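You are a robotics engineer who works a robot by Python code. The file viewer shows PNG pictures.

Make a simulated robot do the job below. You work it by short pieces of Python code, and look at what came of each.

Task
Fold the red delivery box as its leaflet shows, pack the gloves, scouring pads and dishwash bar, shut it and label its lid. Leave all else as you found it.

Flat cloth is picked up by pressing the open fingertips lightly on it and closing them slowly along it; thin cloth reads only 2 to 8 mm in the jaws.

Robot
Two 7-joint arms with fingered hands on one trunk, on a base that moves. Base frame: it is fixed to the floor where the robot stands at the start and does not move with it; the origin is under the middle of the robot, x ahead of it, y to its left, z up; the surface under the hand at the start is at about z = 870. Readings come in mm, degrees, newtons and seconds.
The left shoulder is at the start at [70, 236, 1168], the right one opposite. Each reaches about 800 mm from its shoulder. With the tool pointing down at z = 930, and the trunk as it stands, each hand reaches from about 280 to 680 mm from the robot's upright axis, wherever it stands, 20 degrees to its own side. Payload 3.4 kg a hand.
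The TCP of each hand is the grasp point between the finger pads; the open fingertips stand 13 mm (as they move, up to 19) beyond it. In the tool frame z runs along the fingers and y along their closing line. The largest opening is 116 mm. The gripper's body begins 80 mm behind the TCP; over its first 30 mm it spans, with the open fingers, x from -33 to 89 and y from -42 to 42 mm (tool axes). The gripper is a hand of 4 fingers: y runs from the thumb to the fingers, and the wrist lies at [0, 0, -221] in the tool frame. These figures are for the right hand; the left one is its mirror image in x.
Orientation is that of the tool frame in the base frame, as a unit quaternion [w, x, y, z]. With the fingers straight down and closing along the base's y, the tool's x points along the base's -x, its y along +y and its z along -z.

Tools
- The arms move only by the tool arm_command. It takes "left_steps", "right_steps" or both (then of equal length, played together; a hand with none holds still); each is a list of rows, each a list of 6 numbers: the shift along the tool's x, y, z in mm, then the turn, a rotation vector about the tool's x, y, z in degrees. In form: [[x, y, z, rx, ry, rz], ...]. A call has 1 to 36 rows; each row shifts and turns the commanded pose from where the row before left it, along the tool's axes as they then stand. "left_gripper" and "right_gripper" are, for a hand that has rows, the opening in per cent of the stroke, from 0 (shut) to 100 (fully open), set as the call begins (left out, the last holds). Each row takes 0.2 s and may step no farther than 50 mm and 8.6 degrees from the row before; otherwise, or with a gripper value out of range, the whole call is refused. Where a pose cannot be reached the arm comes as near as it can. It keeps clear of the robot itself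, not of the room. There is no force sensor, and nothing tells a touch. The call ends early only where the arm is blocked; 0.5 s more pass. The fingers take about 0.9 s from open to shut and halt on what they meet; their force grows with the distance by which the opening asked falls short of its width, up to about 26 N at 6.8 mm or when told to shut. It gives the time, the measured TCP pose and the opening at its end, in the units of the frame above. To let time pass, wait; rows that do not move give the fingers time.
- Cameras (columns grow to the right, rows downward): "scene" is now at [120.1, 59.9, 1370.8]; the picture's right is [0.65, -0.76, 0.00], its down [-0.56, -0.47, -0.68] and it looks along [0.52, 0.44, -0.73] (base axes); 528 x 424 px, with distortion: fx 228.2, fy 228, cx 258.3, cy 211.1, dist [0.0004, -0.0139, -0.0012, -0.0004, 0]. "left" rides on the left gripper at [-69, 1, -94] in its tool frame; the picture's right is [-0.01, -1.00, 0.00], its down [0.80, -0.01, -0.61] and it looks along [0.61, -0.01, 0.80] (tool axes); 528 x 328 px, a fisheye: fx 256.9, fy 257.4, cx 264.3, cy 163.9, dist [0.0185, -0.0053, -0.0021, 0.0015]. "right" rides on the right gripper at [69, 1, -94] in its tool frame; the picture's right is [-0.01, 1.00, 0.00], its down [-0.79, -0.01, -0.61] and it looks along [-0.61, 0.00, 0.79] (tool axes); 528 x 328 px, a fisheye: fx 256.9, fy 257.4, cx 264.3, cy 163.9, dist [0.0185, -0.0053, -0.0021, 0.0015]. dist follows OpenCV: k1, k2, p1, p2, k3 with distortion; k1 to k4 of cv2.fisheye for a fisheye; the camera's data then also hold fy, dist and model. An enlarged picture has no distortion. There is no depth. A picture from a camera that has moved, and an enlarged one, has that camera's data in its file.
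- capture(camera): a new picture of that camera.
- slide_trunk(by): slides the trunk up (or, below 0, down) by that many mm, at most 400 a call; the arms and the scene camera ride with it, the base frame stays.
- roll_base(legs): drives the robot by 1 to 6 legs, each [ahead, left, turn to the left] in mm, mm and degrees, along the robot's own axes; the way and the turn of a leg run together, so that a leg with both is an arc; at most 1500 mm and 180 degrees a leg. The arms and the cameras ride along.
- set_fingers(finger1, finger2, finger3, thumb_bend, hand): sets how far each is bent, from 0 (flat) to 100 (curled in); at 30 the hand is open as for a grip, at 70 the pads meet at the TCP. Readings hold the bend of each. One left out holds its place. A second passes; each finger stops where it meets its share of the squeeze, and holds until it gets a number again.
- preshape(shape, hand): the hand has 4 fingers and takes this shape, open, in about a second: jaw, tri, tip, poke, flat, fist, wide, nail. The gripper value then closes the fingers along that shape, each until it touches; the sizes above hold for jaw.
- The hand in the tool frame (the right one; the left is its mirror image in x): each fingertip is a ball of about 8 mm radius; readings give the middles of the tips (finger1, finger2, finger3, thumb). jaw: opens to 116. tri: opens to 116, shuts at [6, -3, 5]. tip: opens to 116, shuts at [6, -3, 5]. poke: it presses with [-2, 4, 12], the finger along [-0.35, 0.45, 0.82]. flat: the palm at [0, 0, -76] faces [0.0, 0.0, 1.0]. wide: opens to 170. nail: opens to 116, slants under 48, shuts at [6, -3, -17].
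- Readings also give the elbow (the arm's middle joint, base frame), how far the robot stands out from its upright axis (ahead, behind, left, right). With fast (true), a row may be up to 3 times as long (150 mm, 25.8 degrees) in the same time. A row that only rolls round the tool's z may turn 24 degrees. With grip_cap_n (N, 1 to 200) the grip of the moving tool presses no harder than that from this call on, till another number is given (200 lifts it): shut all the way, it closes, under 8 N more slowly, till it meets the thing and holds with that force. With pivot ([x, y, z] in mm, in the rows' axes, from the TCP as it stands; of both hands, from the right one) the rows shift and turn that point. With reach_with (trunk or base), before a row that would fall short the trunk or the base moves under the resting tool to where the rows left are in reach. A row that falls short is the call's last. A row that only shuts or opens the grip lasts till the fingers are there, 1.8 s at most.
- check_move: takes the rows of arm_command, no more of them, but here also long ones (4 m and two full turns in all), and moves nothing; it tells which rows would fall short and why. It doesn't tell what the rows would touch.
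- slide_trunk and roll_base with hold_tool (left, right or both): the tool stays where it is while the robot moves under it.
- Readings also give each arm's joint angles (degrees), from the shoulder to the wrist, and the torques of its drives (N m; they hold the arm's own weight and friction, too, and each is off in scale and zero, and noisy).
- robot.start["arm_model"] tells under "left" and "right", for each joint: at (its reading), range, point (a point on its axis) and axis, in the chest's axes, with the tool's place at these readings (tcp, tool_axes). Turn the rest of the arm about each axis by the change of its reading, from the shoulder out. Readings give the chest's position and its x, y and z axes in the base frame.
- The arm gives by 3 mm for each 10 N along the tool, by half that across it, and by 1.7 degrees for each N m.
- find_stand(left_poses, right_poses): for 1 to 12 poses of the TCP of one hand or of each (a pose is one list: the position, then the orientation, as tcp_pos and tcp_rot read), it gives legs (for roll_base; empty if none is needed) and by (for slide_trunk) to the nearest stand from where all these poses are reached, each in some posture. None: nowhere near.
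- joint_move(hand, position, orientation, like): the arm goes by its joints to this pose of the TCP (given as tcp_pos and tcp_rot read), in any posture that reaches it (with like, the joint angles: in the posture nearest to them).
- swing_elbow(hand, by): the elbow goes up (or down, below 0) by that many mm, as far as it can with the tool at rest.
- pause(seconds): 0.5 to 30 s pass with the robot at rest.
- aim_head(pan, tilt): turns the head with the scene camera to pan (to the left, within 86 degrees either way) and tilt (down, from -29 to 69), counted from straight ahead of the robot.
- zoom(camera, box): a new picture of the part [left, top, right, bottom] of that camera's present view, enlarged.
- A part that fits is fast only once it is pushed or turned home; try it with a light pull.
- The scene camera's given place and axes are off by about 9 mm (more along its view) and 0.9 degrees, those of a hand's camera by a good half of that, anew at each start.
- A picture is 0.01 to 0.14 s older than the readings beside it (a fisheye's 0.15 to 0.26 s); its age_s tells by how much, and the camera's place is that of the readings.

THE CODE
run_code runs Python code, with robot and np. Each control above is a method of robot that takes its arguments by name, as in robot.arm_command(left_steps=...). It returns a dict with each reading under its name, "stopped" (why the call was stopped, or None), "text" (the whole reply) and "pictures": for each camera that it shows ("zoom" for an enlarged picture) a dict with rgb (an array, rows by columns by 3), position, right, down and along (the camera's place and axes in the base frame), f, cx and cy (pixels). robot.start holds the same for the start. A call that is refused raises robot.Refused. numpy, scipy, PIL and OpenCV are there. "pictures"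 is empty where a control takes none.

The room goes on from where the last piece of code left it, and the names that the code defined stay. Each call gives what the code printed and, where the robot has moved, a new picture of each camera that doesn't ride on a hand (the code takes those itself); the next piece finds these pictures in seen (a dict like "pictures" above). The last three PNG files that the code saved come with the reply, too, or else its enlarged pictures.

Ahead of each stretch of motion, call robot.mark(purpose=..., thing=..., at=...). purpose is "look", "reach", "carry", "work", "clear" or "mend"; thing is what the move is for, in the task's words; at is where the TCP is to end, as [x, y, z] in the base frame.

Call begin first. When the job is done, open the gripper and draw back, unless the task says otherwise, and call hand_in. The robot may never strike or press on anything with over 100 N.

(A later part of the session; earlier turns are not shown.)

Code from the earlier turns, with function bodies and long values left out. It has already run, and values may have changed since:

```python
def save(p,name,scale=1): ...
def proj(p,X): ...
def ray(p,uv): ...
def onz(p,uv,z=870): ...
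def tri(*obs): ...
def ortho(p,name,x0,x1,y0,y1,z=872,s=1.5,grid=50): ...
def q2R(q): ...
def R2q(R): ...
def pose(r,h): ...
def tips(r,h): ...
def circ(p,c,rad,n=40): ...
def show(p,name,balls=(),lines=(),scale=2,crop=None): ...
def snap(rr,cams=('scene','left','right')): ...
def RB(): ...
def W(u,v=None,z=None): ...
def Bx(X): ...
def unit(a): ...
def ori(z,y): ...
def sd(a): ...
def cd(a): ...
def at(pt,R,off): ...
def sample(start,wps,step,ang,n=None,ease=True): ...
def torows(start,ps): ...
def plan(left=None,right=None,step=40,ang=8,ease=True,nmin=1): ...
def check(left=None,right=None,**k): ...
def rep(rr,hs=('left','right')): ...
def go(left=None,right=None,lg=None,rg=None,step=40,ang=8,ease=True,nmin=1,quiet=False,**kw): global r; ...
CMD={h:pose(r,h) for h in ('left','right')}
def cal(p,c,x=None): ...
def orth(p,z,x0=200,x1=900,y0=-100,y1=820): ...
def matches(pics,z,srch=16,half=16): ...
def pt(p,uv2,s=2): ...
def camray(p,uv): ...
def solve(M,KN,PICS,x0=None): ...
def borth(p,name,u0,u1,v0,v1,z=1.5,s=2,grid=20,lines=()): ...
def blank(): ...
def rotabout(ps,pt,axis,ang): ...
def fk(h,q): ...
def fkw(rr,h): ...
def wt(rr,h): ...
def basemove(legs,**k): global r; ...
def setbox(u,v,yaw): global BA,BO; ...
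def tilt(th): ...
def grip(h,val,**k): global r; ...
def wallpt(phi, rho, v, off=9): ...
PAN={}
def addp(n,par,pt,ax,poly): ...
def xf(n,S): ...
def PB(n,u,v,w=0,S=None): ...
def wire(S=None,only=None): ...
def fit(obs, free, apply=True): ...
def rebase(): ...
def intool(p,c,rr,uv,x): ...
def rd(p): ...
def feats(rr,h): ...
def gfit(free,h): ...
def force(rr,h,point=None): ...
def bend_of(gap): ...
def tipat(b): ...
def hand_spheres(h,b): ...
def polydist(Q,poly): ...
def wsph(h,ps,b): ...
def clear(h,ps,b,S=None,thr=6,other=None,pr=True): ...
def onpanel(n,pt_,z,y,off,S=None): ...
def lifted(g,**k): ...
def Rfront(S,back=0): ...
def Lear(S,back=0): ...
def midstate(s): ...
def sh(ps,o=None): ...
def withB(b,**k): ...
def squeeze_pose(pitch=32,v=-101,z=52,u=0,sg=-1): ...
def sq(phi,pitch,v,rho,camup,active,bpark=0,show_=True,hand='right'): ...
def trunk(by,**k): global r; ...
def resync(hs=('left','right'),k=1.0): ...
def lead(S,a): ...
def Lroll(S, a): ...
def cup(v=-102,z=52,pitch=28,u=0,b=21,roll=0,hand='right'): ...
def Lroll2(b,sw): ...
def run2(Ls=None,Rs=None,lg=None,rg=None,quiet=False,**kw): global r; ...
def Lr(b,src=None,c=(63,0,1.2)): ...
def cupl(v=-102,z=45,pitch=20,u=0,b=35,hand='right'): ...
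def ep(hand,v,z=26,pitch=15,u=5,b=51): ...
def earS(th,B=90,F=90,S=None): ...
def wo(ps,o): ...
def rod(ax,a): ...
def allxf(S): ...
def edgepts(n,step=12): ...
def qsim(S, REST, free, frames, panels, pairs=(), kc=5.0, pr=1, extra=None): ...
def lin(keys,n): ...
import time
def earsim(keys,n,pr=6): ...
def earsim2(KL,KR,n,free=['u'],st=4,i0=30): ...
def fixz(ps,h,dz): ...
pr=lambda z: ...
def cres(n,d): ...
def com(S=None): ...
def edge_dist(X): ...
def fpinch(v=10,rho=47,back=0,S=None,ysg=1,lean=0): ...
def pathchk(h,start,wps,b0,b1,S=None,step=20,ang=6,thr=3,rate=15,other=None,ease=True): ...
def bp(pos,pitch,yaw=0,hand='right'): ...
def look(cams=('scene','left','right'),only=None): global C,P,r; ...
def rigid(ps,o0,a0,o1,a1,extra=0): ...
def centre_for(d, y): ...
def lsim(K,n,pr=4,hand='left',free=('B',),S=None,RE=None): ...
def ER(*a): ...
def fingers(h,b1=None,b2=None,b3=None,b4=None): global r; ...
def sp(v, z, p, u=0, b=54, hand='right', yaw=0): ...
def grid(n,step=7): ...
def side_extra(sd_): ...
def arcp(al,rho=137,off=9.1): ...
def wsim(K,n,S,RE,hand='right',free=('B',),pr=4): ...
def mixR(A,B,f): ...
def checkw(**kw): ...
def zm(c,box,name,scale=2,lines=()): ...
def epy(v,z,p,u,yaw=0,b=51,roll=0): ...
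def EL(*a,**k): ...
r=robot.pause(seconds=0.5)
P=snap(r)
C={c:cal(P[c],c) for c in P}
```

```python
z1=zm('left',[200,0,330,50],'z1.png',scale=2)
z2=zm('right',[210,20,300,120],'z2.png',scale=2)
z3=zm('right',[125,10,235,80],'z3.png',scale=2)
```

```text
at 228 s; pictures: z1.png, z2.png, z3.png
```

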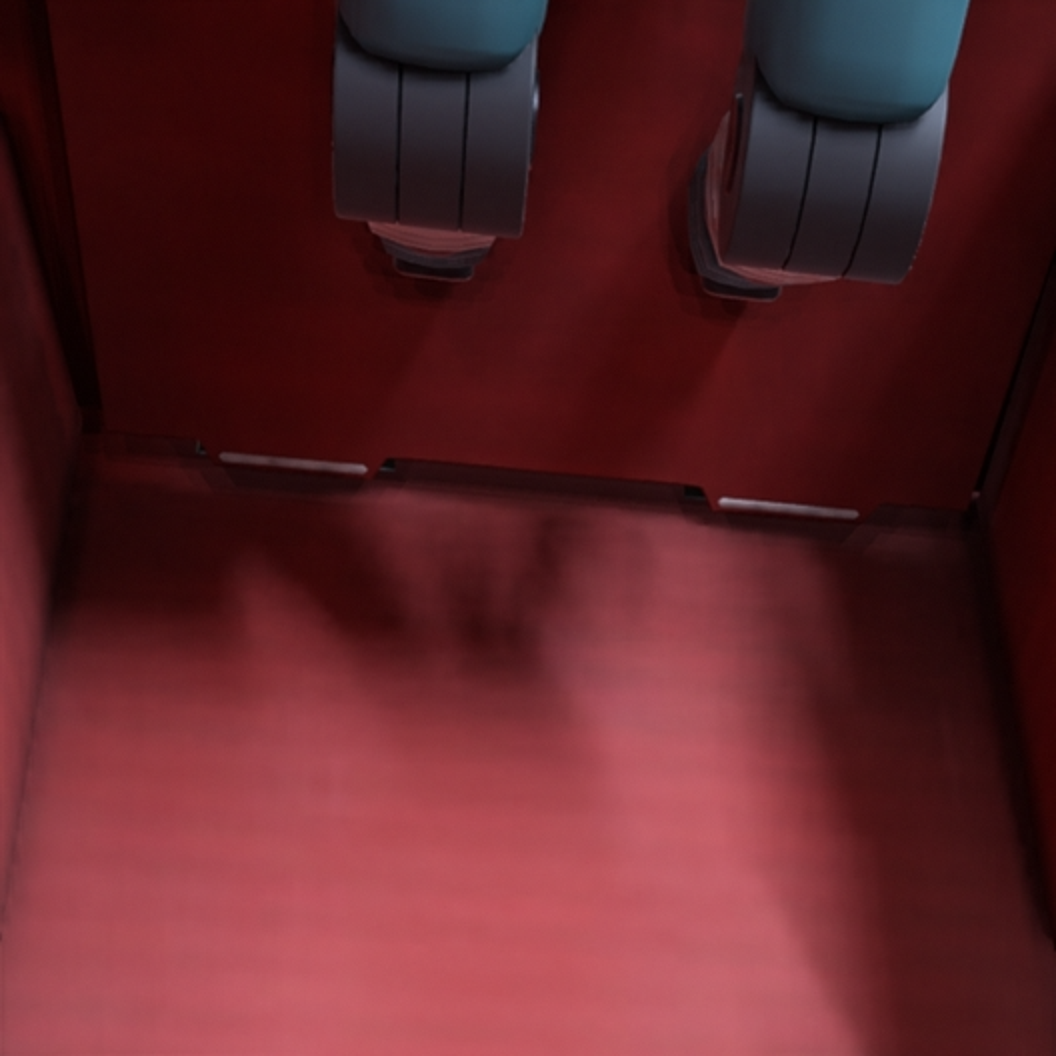

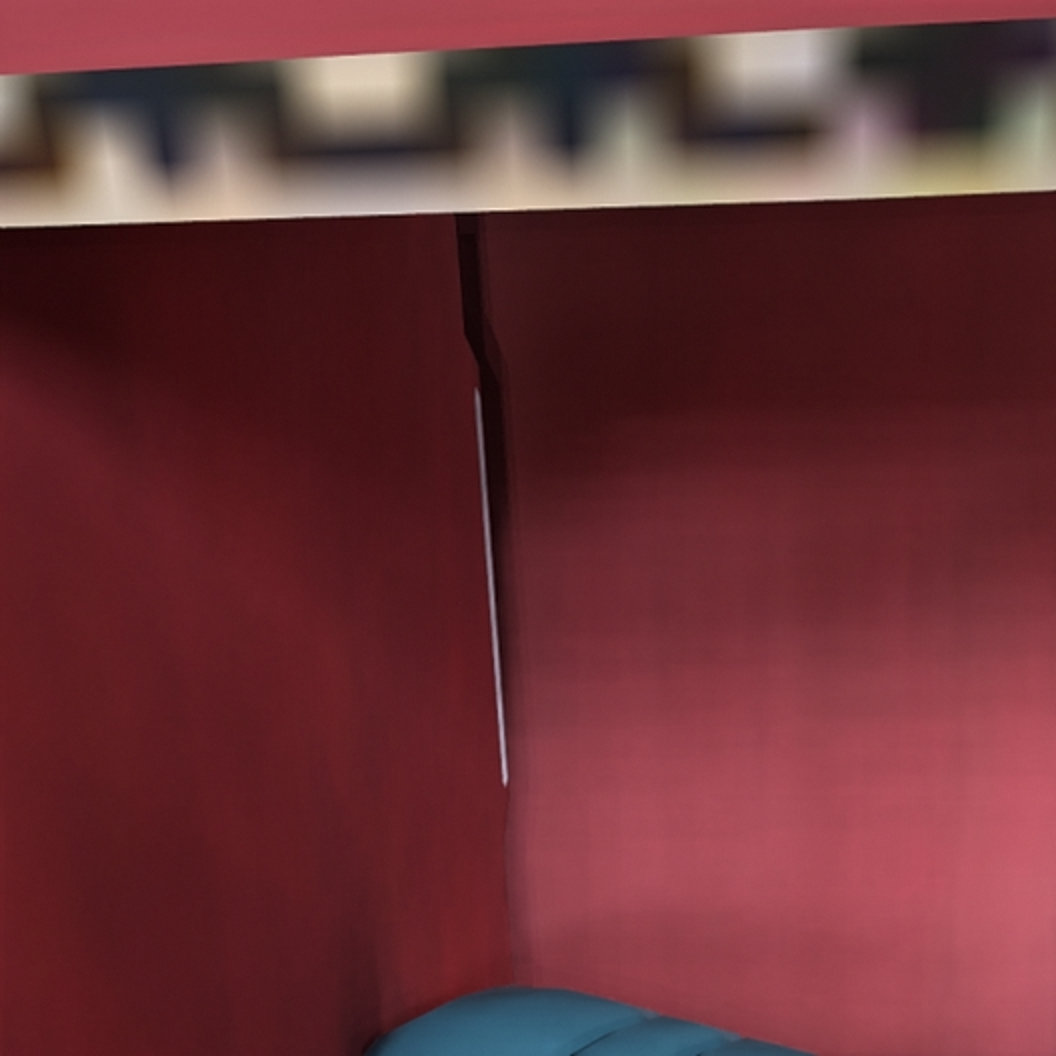

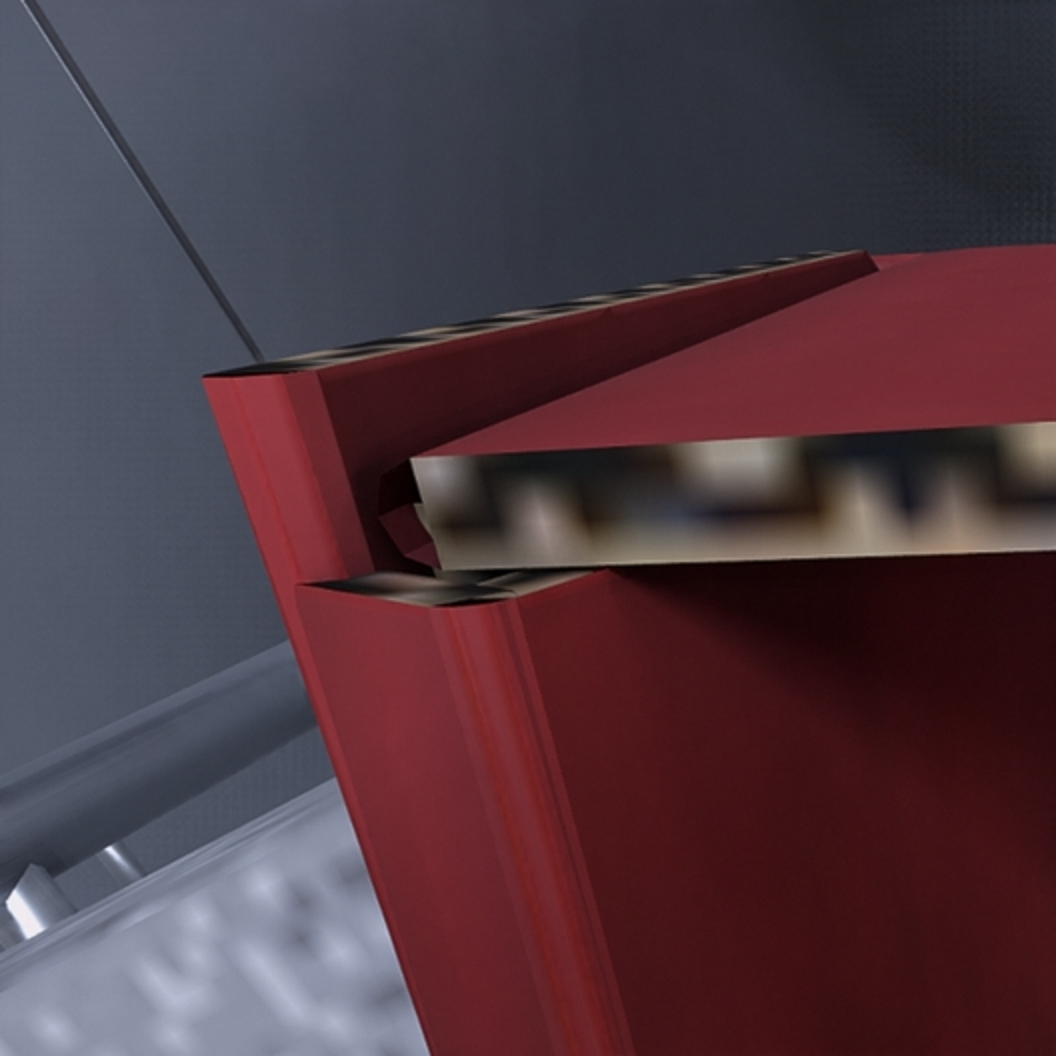

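```python
robot.mark(purpose='work',thing='right inner wall of the box',at=W(-2.4,-92.4,31.8).tolist())
fingers('right',87,87,60,60)
print(r['text'])
print(force(r,'right'))
z1=zm('left',[200,0,330,50],'z1.png',scale=2)
look(cams=('right',),only=())
```

```text
t 229.2 None
right tcp [ -1.9 -94.8  32.1] err [ 0.9 -4.5  0.5] [-1.9  0.1  0.5] w 11.6 bend [81.0, 80.0, 56.0, 57.0] 
   tips [[-21.3, -102.0, 42.1], [17.6, -100.3, 39.5], [16.2, -123.9, 27.2], [-21.8, -123.4, 26.9]] 
   q [60.1, 29.4, -69.4, 104.1, 65.8, -102.3, -1.3] tau [8.22, -0.58, 5.1, 1.05, 0.0, 1.66, 0.3]
clock: 229.2
left_tcp_pos: [382.0, 533.1, 928.2]
left_tcp_rot: [0.283, 0.666, 0.541, -0.429]
left_width: 1.1
left_shape: fingers
left_bend: [70.0, 26.0, 12.0, 70.0]
left_fingertips: [[-18.8, 7.5, 4.2], [19.3, 69.0, 4.1], [19.4, -83.1, -4.1], [-17.5, -8.7, 5.2]]
left_joint angles: [45.5, 16.0, -23.6, 55.4, 89.9, -104.8, 3.6]
left_joint torques: [9.59, -1.17, 1.37, 6.04, 0.68, -0.08, 0.05]
left_elbow: [132.6, 725.1, 1029.7]
right_tcp_pos: [323.7, 355.0, 903.1]
right_tcp_rot: [-0.003, 0.132, 0.991, -0.016]
right_width: 11.6
right_shape: fingers
right_bend: [81.0, 80.0, 56.0, 57.0]
right_fingertips: [[19.3, -7.8, -9.7], [-19.6, -5.4, -7.3], [-18.5, -28.6, 5.8], [19.5, -28.7, 6.2]]
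right_joint angles: [60.1, 29.4, -69.4, 104.1, 65.8, -102.3, -1.3]
right_joint torques: [8.22, -0.58, 5.1, 1.05, 0.0, 1.66, 0.3]
right_elbow: [214.4, 80.5, 1082.8]
trunk travel left (down, up): [-705.0, 235.0]
robot x, y, heading: [-112.9, 397.1, 5.9]
stands out: [633.0, 263.0, 366.0, 415.0]
chest position: [-110.3, 399.8, 1198.2]
chest axes: [[0.995, 0.0996, -0.002], [-0.0996, 0.995, -0.0001], [0.002, 0.0003, 1.0]]
head pan, tilt: [5.0, 47.9]
[  0.1   6.9 -11.4]
at 229 s; pictures: scene, z1.png, right.png
```

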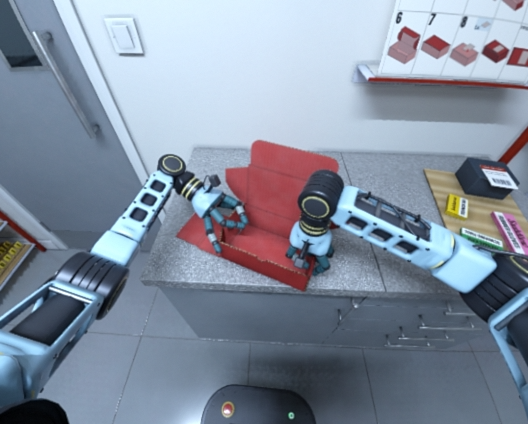

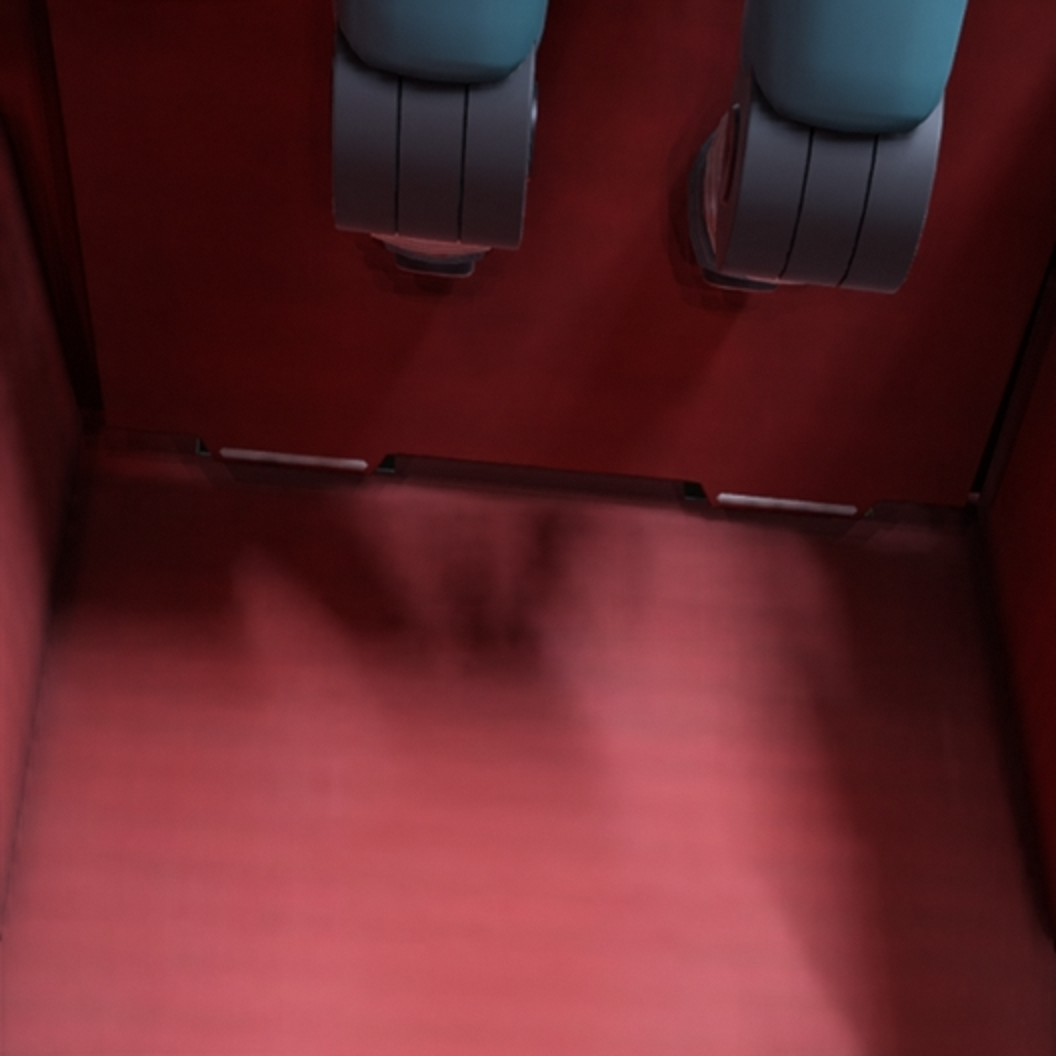

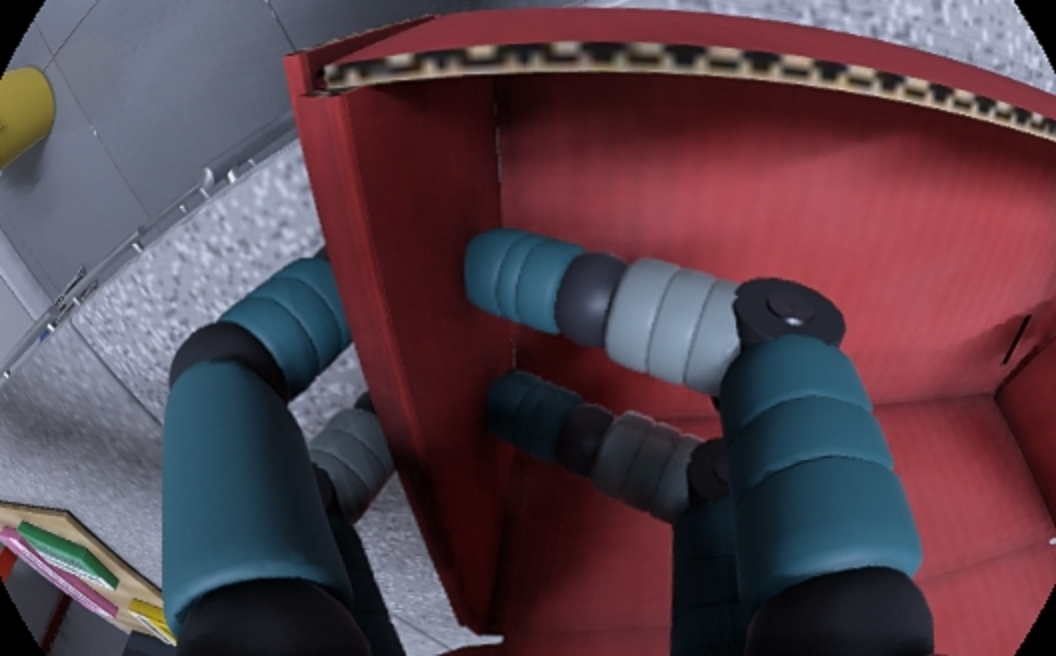

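```python
r=robot.pause(seconds=0.5); rep(r,['right']); print(force(r,'right'))
z1=zm('left',[205,4,255,30],'z1.png',scale=2)
z2=zm('right',[225,30,275,110],'z2.png',scale=2)
z3=zm('right',[225,150,285,320],'z3.png',scale=2)
for z in (z1,z2): print(Bx(z['position']).round(1), (z['along']@RB()).round(3), z['f'])
```

```text
right tcp [ -1.9 -94.8  32.1] err [ 0.9 -4.5  0.5] [-1.9  0.1  0.5] w 11.6 bend [81.0, 80.0, 56.0, 57.0] 
   tips [[-21.3, -102.0, 42.1], [17.6, -100.3, 39.5], [16.2, -123.9, 27.2], [-21.8, -123.4, 26.9]] 
   q [60.1, 29.4, -69.4, 104.1, 65.8, -102.3, -1.3] tau [7.96, -0.21, 5.24, 1.23, -0.04, 1.73, 0.3]
[  0.3   7.2 -11.5]
[ 16.  138.3 159.4] [-0.089 -0.408 -0.909] 1969.7
[-67.4 -90.6 125. ] [ 0.595 -0.037 -0.803] 1457.5
at 230 s; pictures: scene, z1.png, z2.png, z3.png
```

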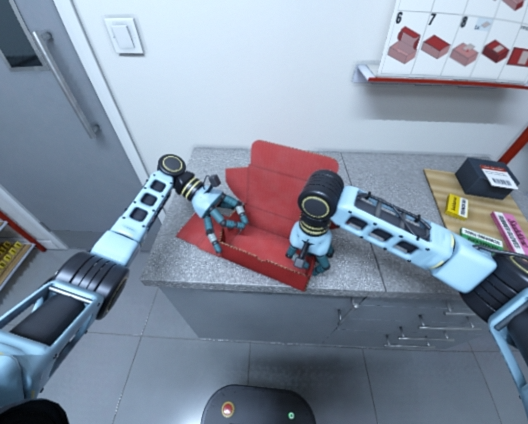

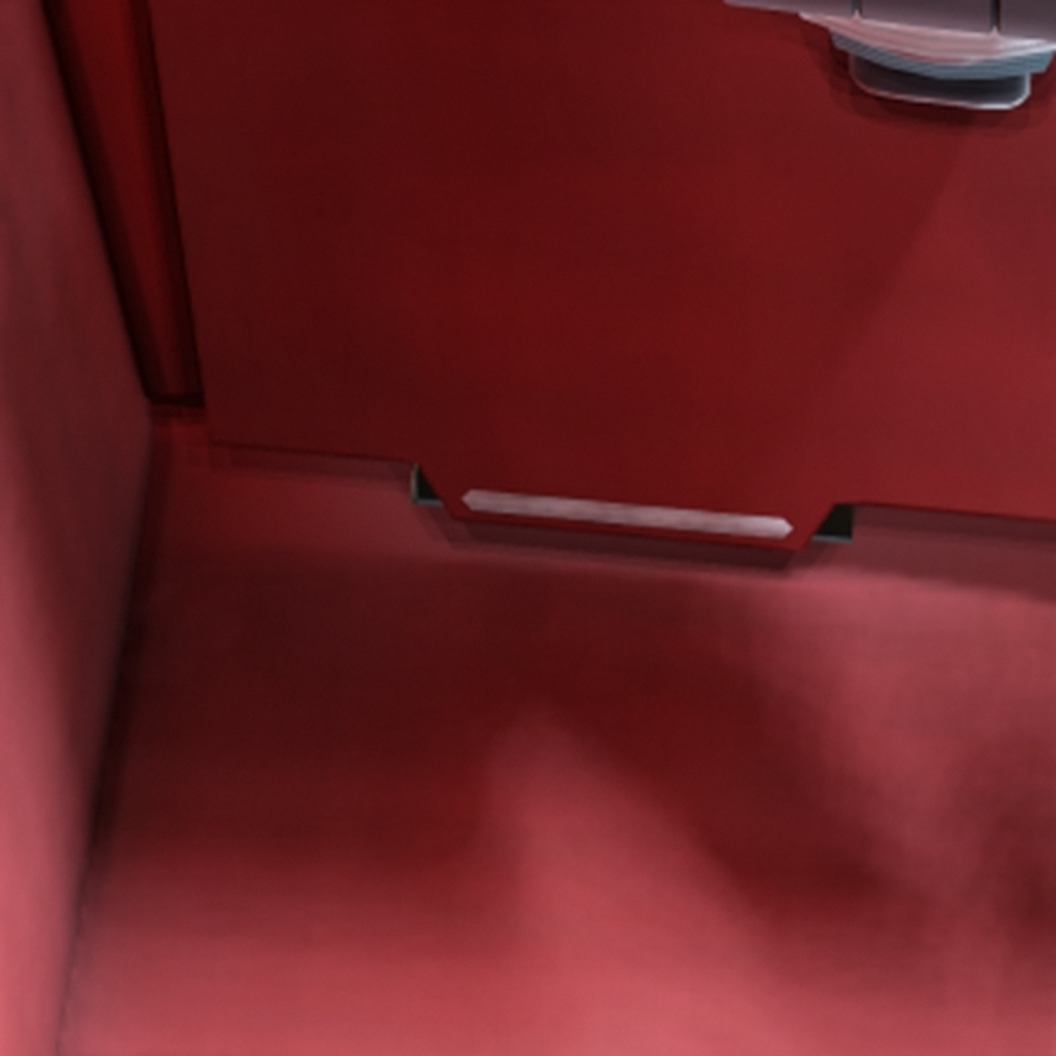

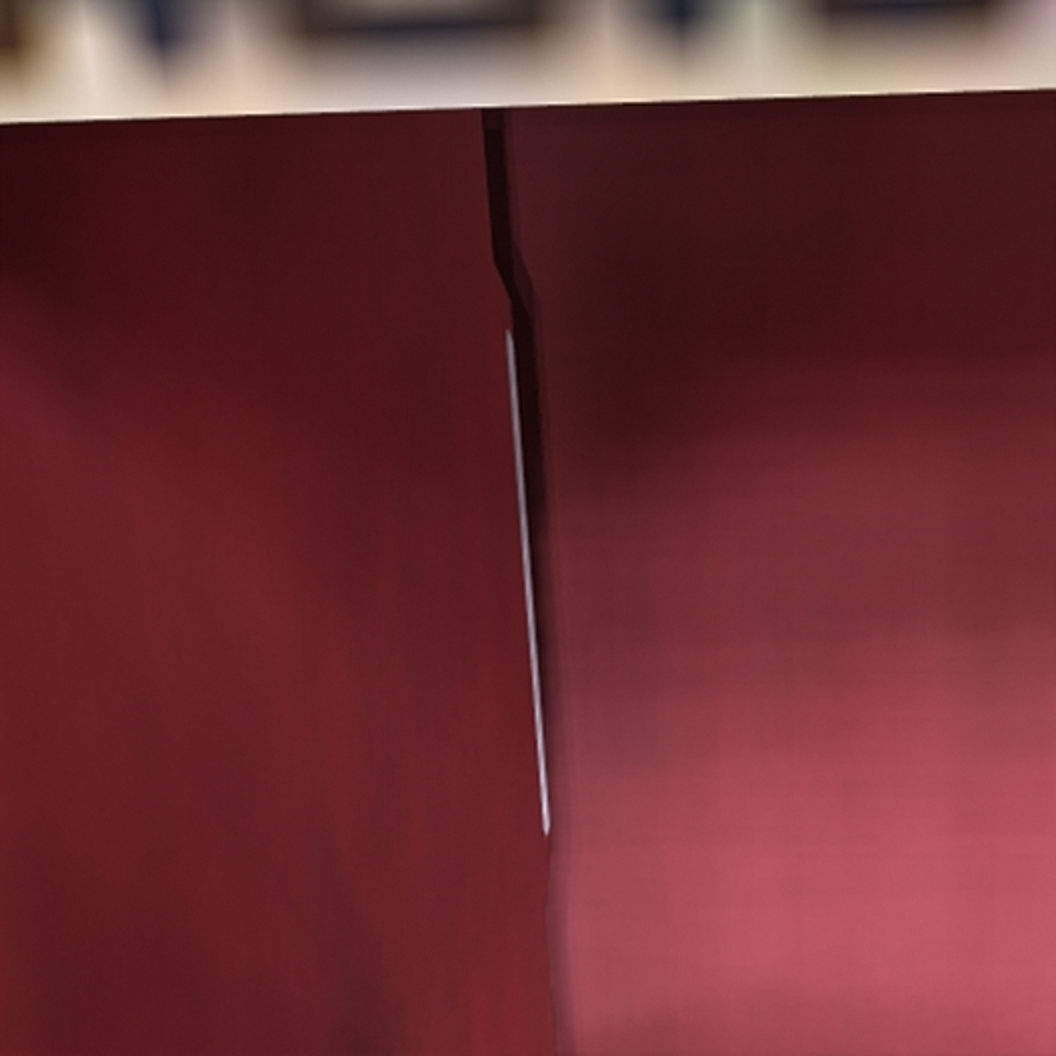

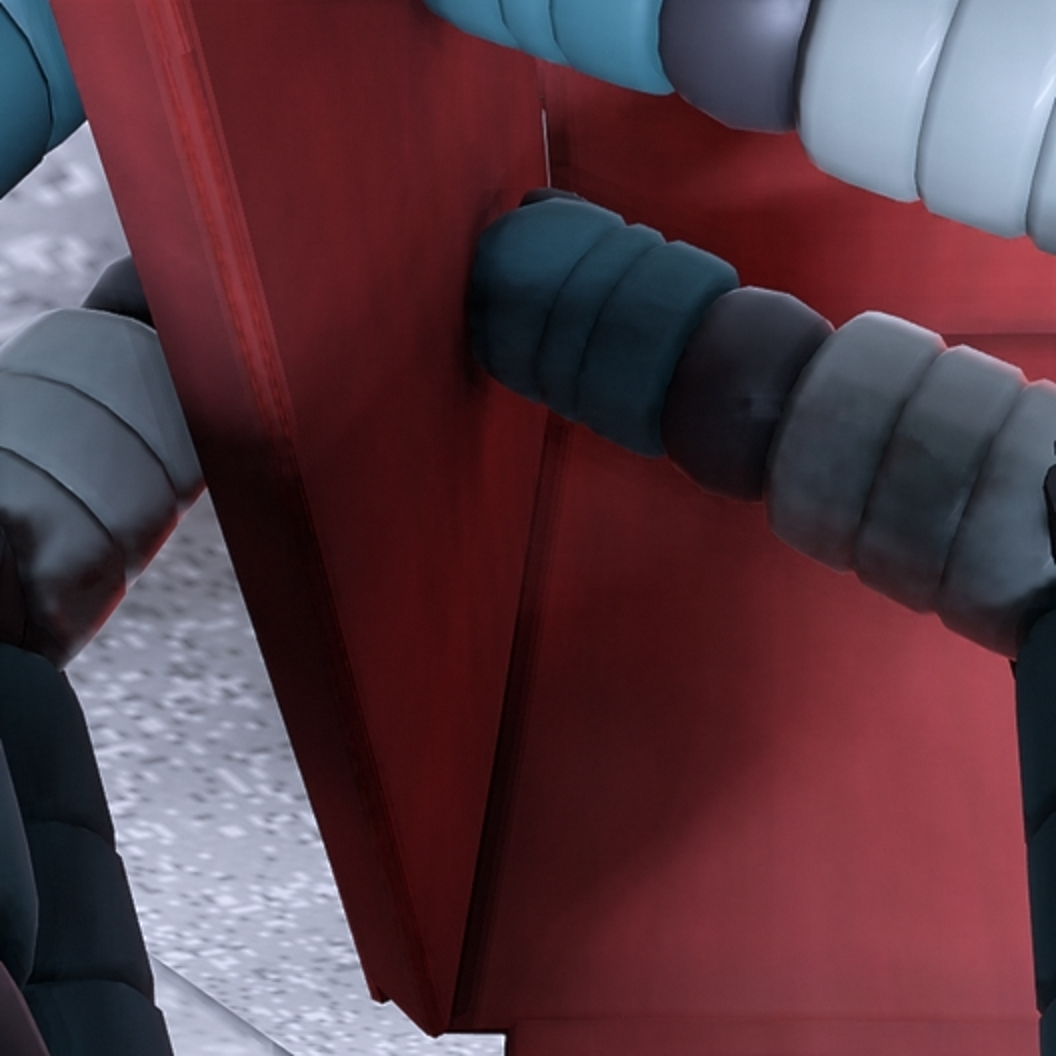

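```python
tgt=wo(CMD['right'],RB()@np.array([0,-3,-10.]))
robot.mark(purpose='work',thing='right inner wall of the box',at=tgt[0].tolist())
go(right=[tgt],step=4,ease=False); print(force(r,'right'))
z1=zm('left',[200,0,330,50],'z1.png',scale=2)
z3=zm('right',[125,10,235,80],'z3.png',scale=2)
```

```text
t 230.9 rows 3
right tcp [ -2.6 -93.9  28.6] err [ 0.2 -0.5  7. ] [-2.2 -0.   0.3] w 12.0 bend [82.0, 81.0, 56.0, 58.0] 
   tips [[-21.9, -102.6, 40.9], [16.0, -101.1, 39.4], [16.5, -122.5, 23.4], [-22.5, -122.5, 23.5]] 
   q [59.8, 29.5, -69.7, 103.7, 65.3, -101.9, -1.7] tau [3.24, 2.69, 0.74, -1.31, -0.28, 0.66, 0.28]
[  1.3   1.8 -24.6]
at 231 s; pictures: scene, z1.png, z3.png
```

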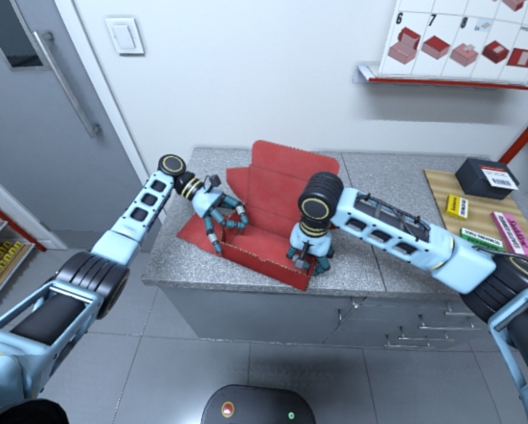

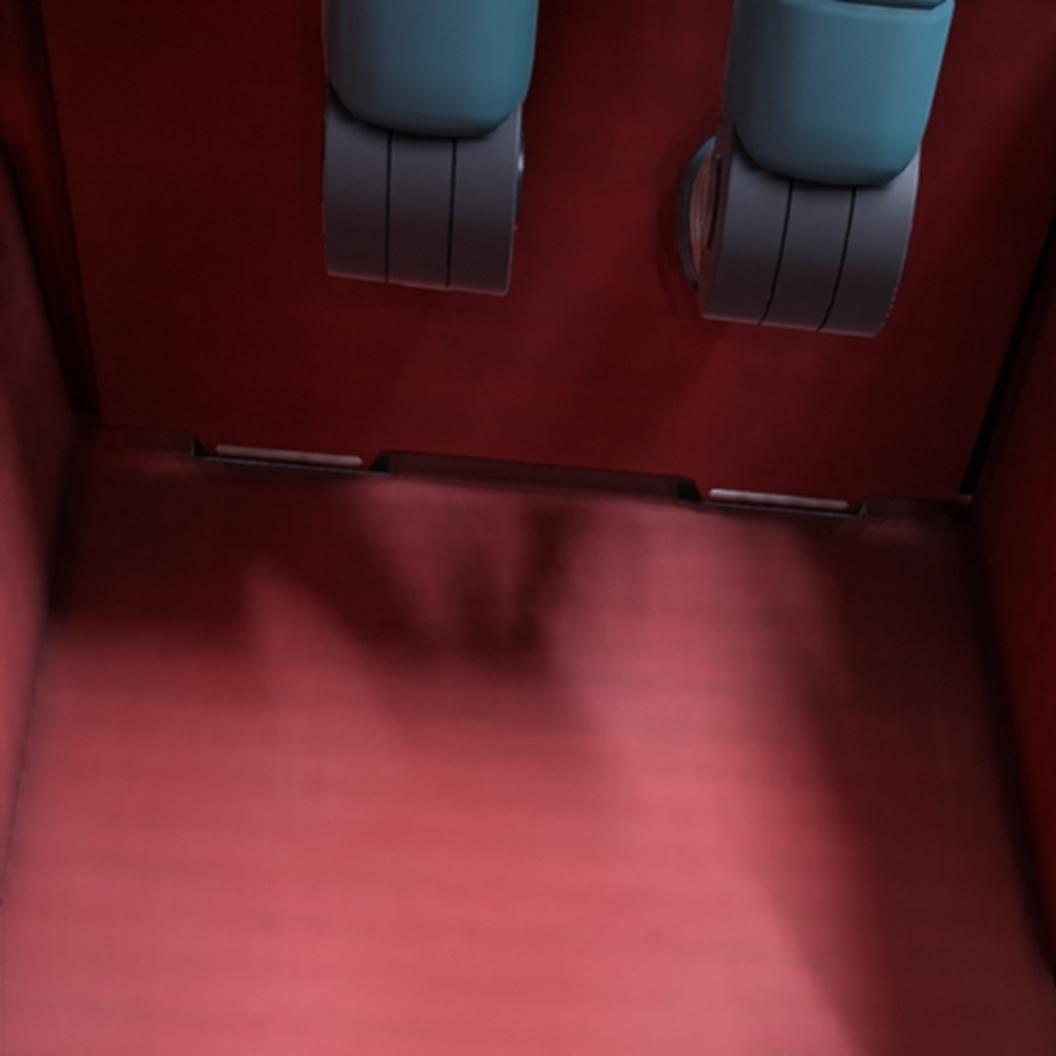

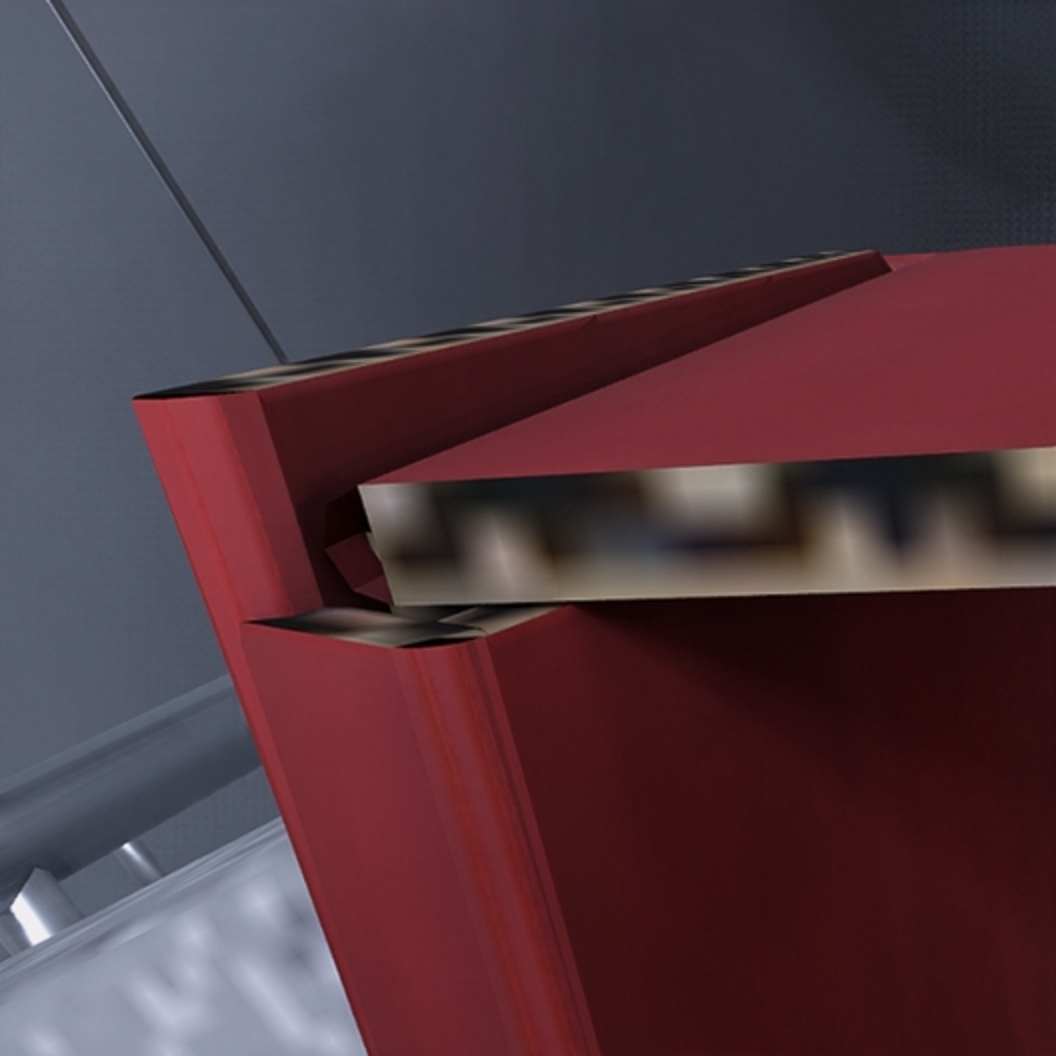

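```python
print(r['clock']); rep(r,['right','left']); print(force(r,'right'))
z1=zm('left',[205,4,255,30],'z1.png',scale=2)
z2=zm('right',[225,30,275,110],'z2.png',scale=2)
look(cams=('right',),only=())
```

```text
230.9
right tcp [ -2.6 -93.9  28.6] err [ 0.2 -0.5  7. ] [-2.2 -0.   0.3] w 12.0 bend [82.0, 81.0, 56.0, 58.0] 
   tips [[-21.9, -102.6, 40.9], [16.0, -101.1, 39.4], [16.5, -122.5, 23.4], [-22.5, -122.5, 23.5]] 
   q [59.8, 29.5, -69.7, 103.7, 65.3, -101.9, -1.7] tau [3.24, 2.69, 0.74, -1.31, -0.28, 0.66, 0.28]
left tcp [10.  94.1 58.9] err [-3.6  2.1  1.2] [-0.  -0.4  0.5] w 1.1 bend [70.0, 26.0, 12.0, 70.0] 
   tips [[18.6, 81.5, 72.8], [77.1, 99.0, 34.1], [-74.0, 107.7, 50.9], [2.3, 81.4, 72.6]] 
   q [45.6, 15.9, -23.6, 55.1, 89.9, -104.8, 3.5] tau [9.17, 0.78, 1.33, 5.35, 0.41, -0.29, 0.1]
[  1.3   1.8 -24.6]
at 231 s; pictures: z1.png, z2.png, right.png
```

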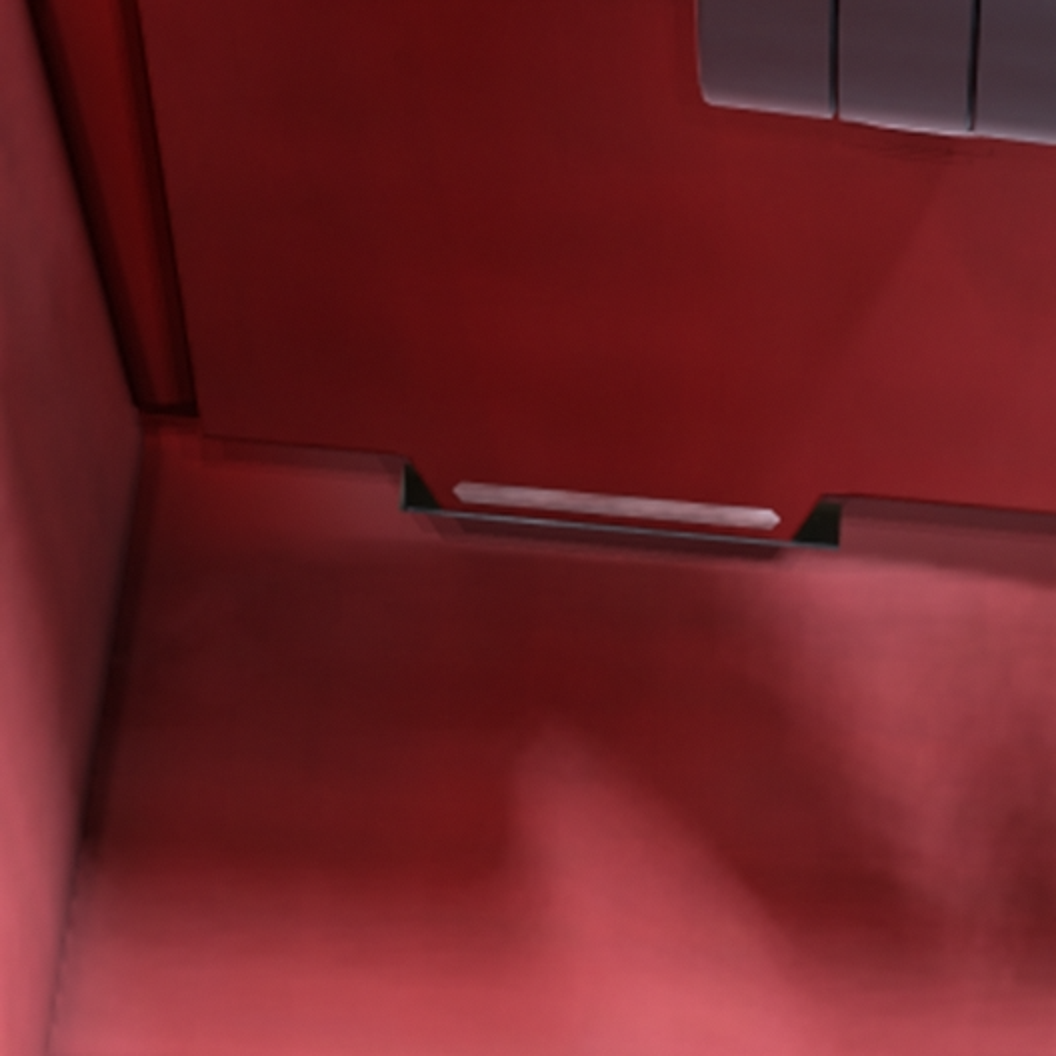

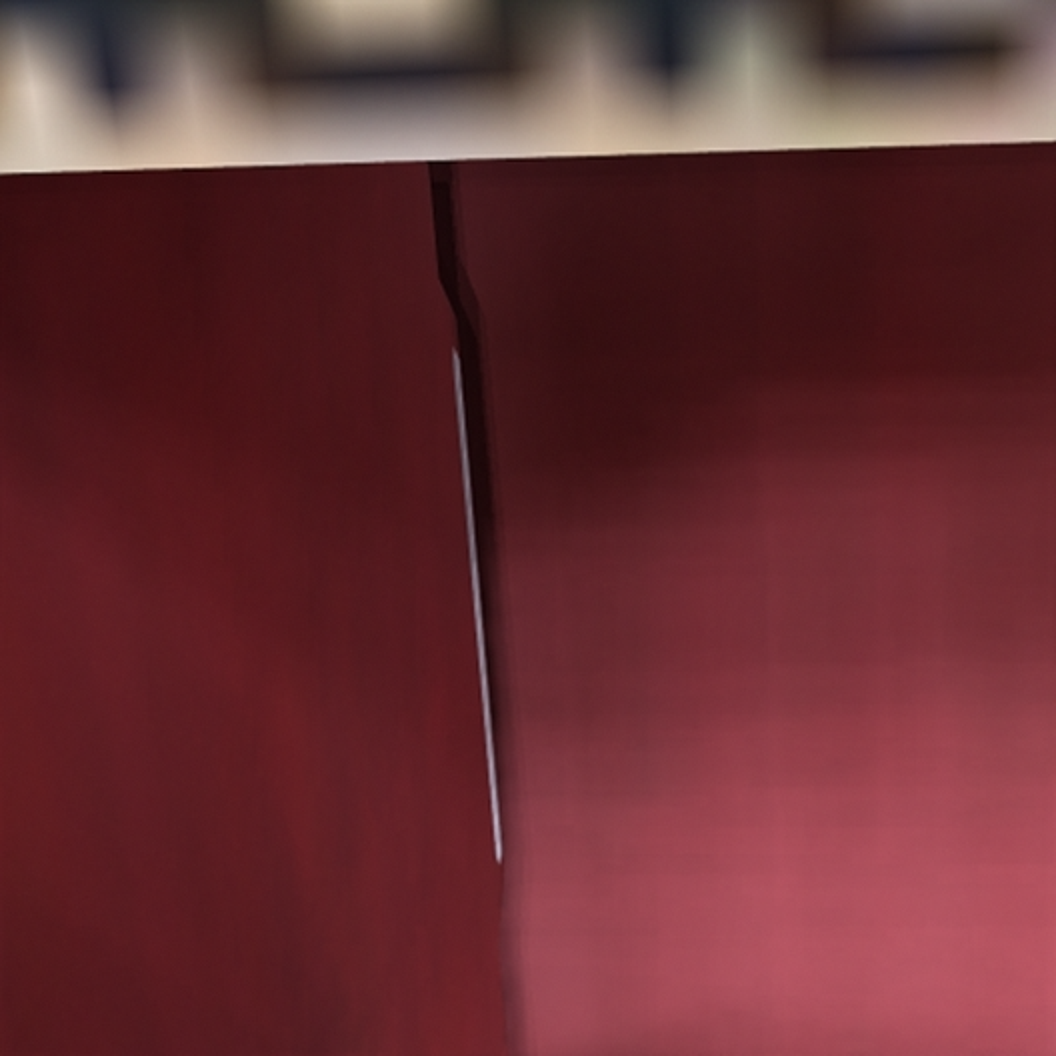

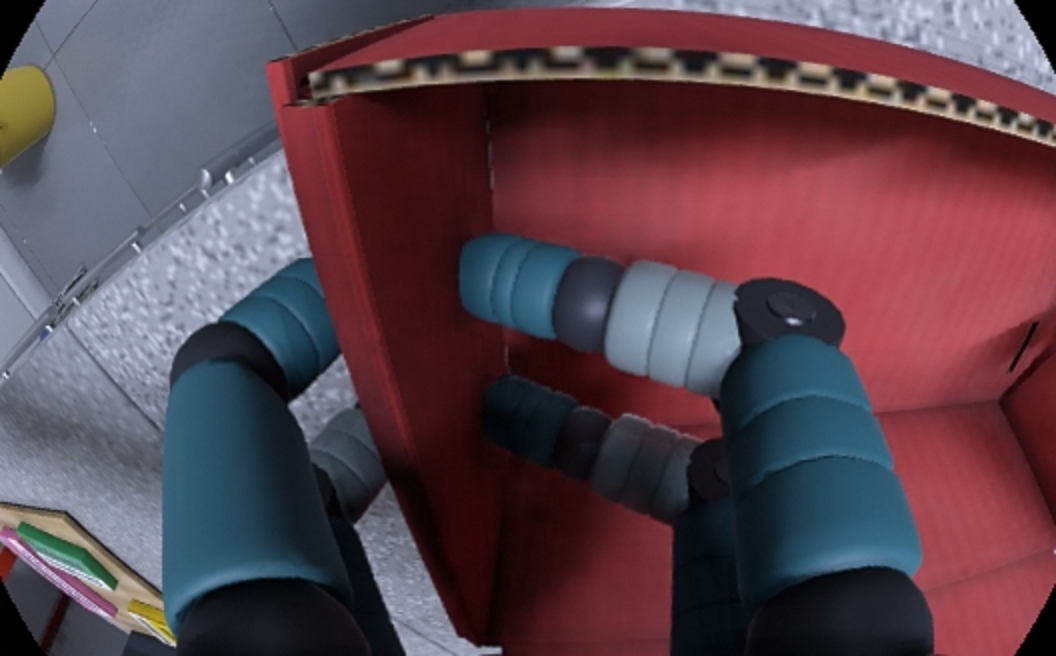

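```python
tgt=wo(CMD['right'],RB()@np.array([0,-2,-10.]))
robot.mark(purpose='work',thing='right inner wall of the box',at=tgt[0].tolist())
go(right=[tgt],step=4,ease=False); print(force(r,'right')); print([l for l in r['text'].split('\n') if not l.startswith(('left_','right_'))])
z1=zm('left',[200,0,330,50],'z1.png',scale=2)
z2=zm('left',[205,4,255,30],'z2.png',scale=2)
look(cams=('right',),only=())
```

```text
t 232.1 rows 3
right tcp [ -2.4 -94.5  22.9] err [ 0.4  0.8 11.3] [-2.6 -0.1  0.5] w 12.9 bend [84.0, 82.0, 56.0, 57.0] 
   tips [[-20.8, -103.2, 38.1], [16.7, -103.5, 36.0], [16.6, -124.2, 18.3], [-22.3, -123.2, 18.0]] 
   q [59.5, 29.3, -70.2, 103.3, 64.7, -101.6, -2.0] tau [-1.12, 4.47, -2.79, -2.76, -0.04, 0.17, 0.35]
[  0.2  -1.  -35.2]
['clock: 232.1', "right joints allow a turn about the tool's z of: [180.0, -170.0]", 'trunk travel left (down, up): [-705.0, 235.0]', 'robot x, y, heading: [-112.9, 397.1, 5.9]', 'stands out: [632.0, 263.0, 368.0, 412.0]', 'chest position: [-113.0, 400.8, 1199.3]', 'chest axes: [[0.995, 0.0998, -0.0004], [-0.0998, 0.995, -0.002], [0.0002, 0.002, 1.0]]', 'head pan, tilt: [5.0, 47.9]']
at 232 s; pictures: scene, z1.png, z2.png, right.png
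```

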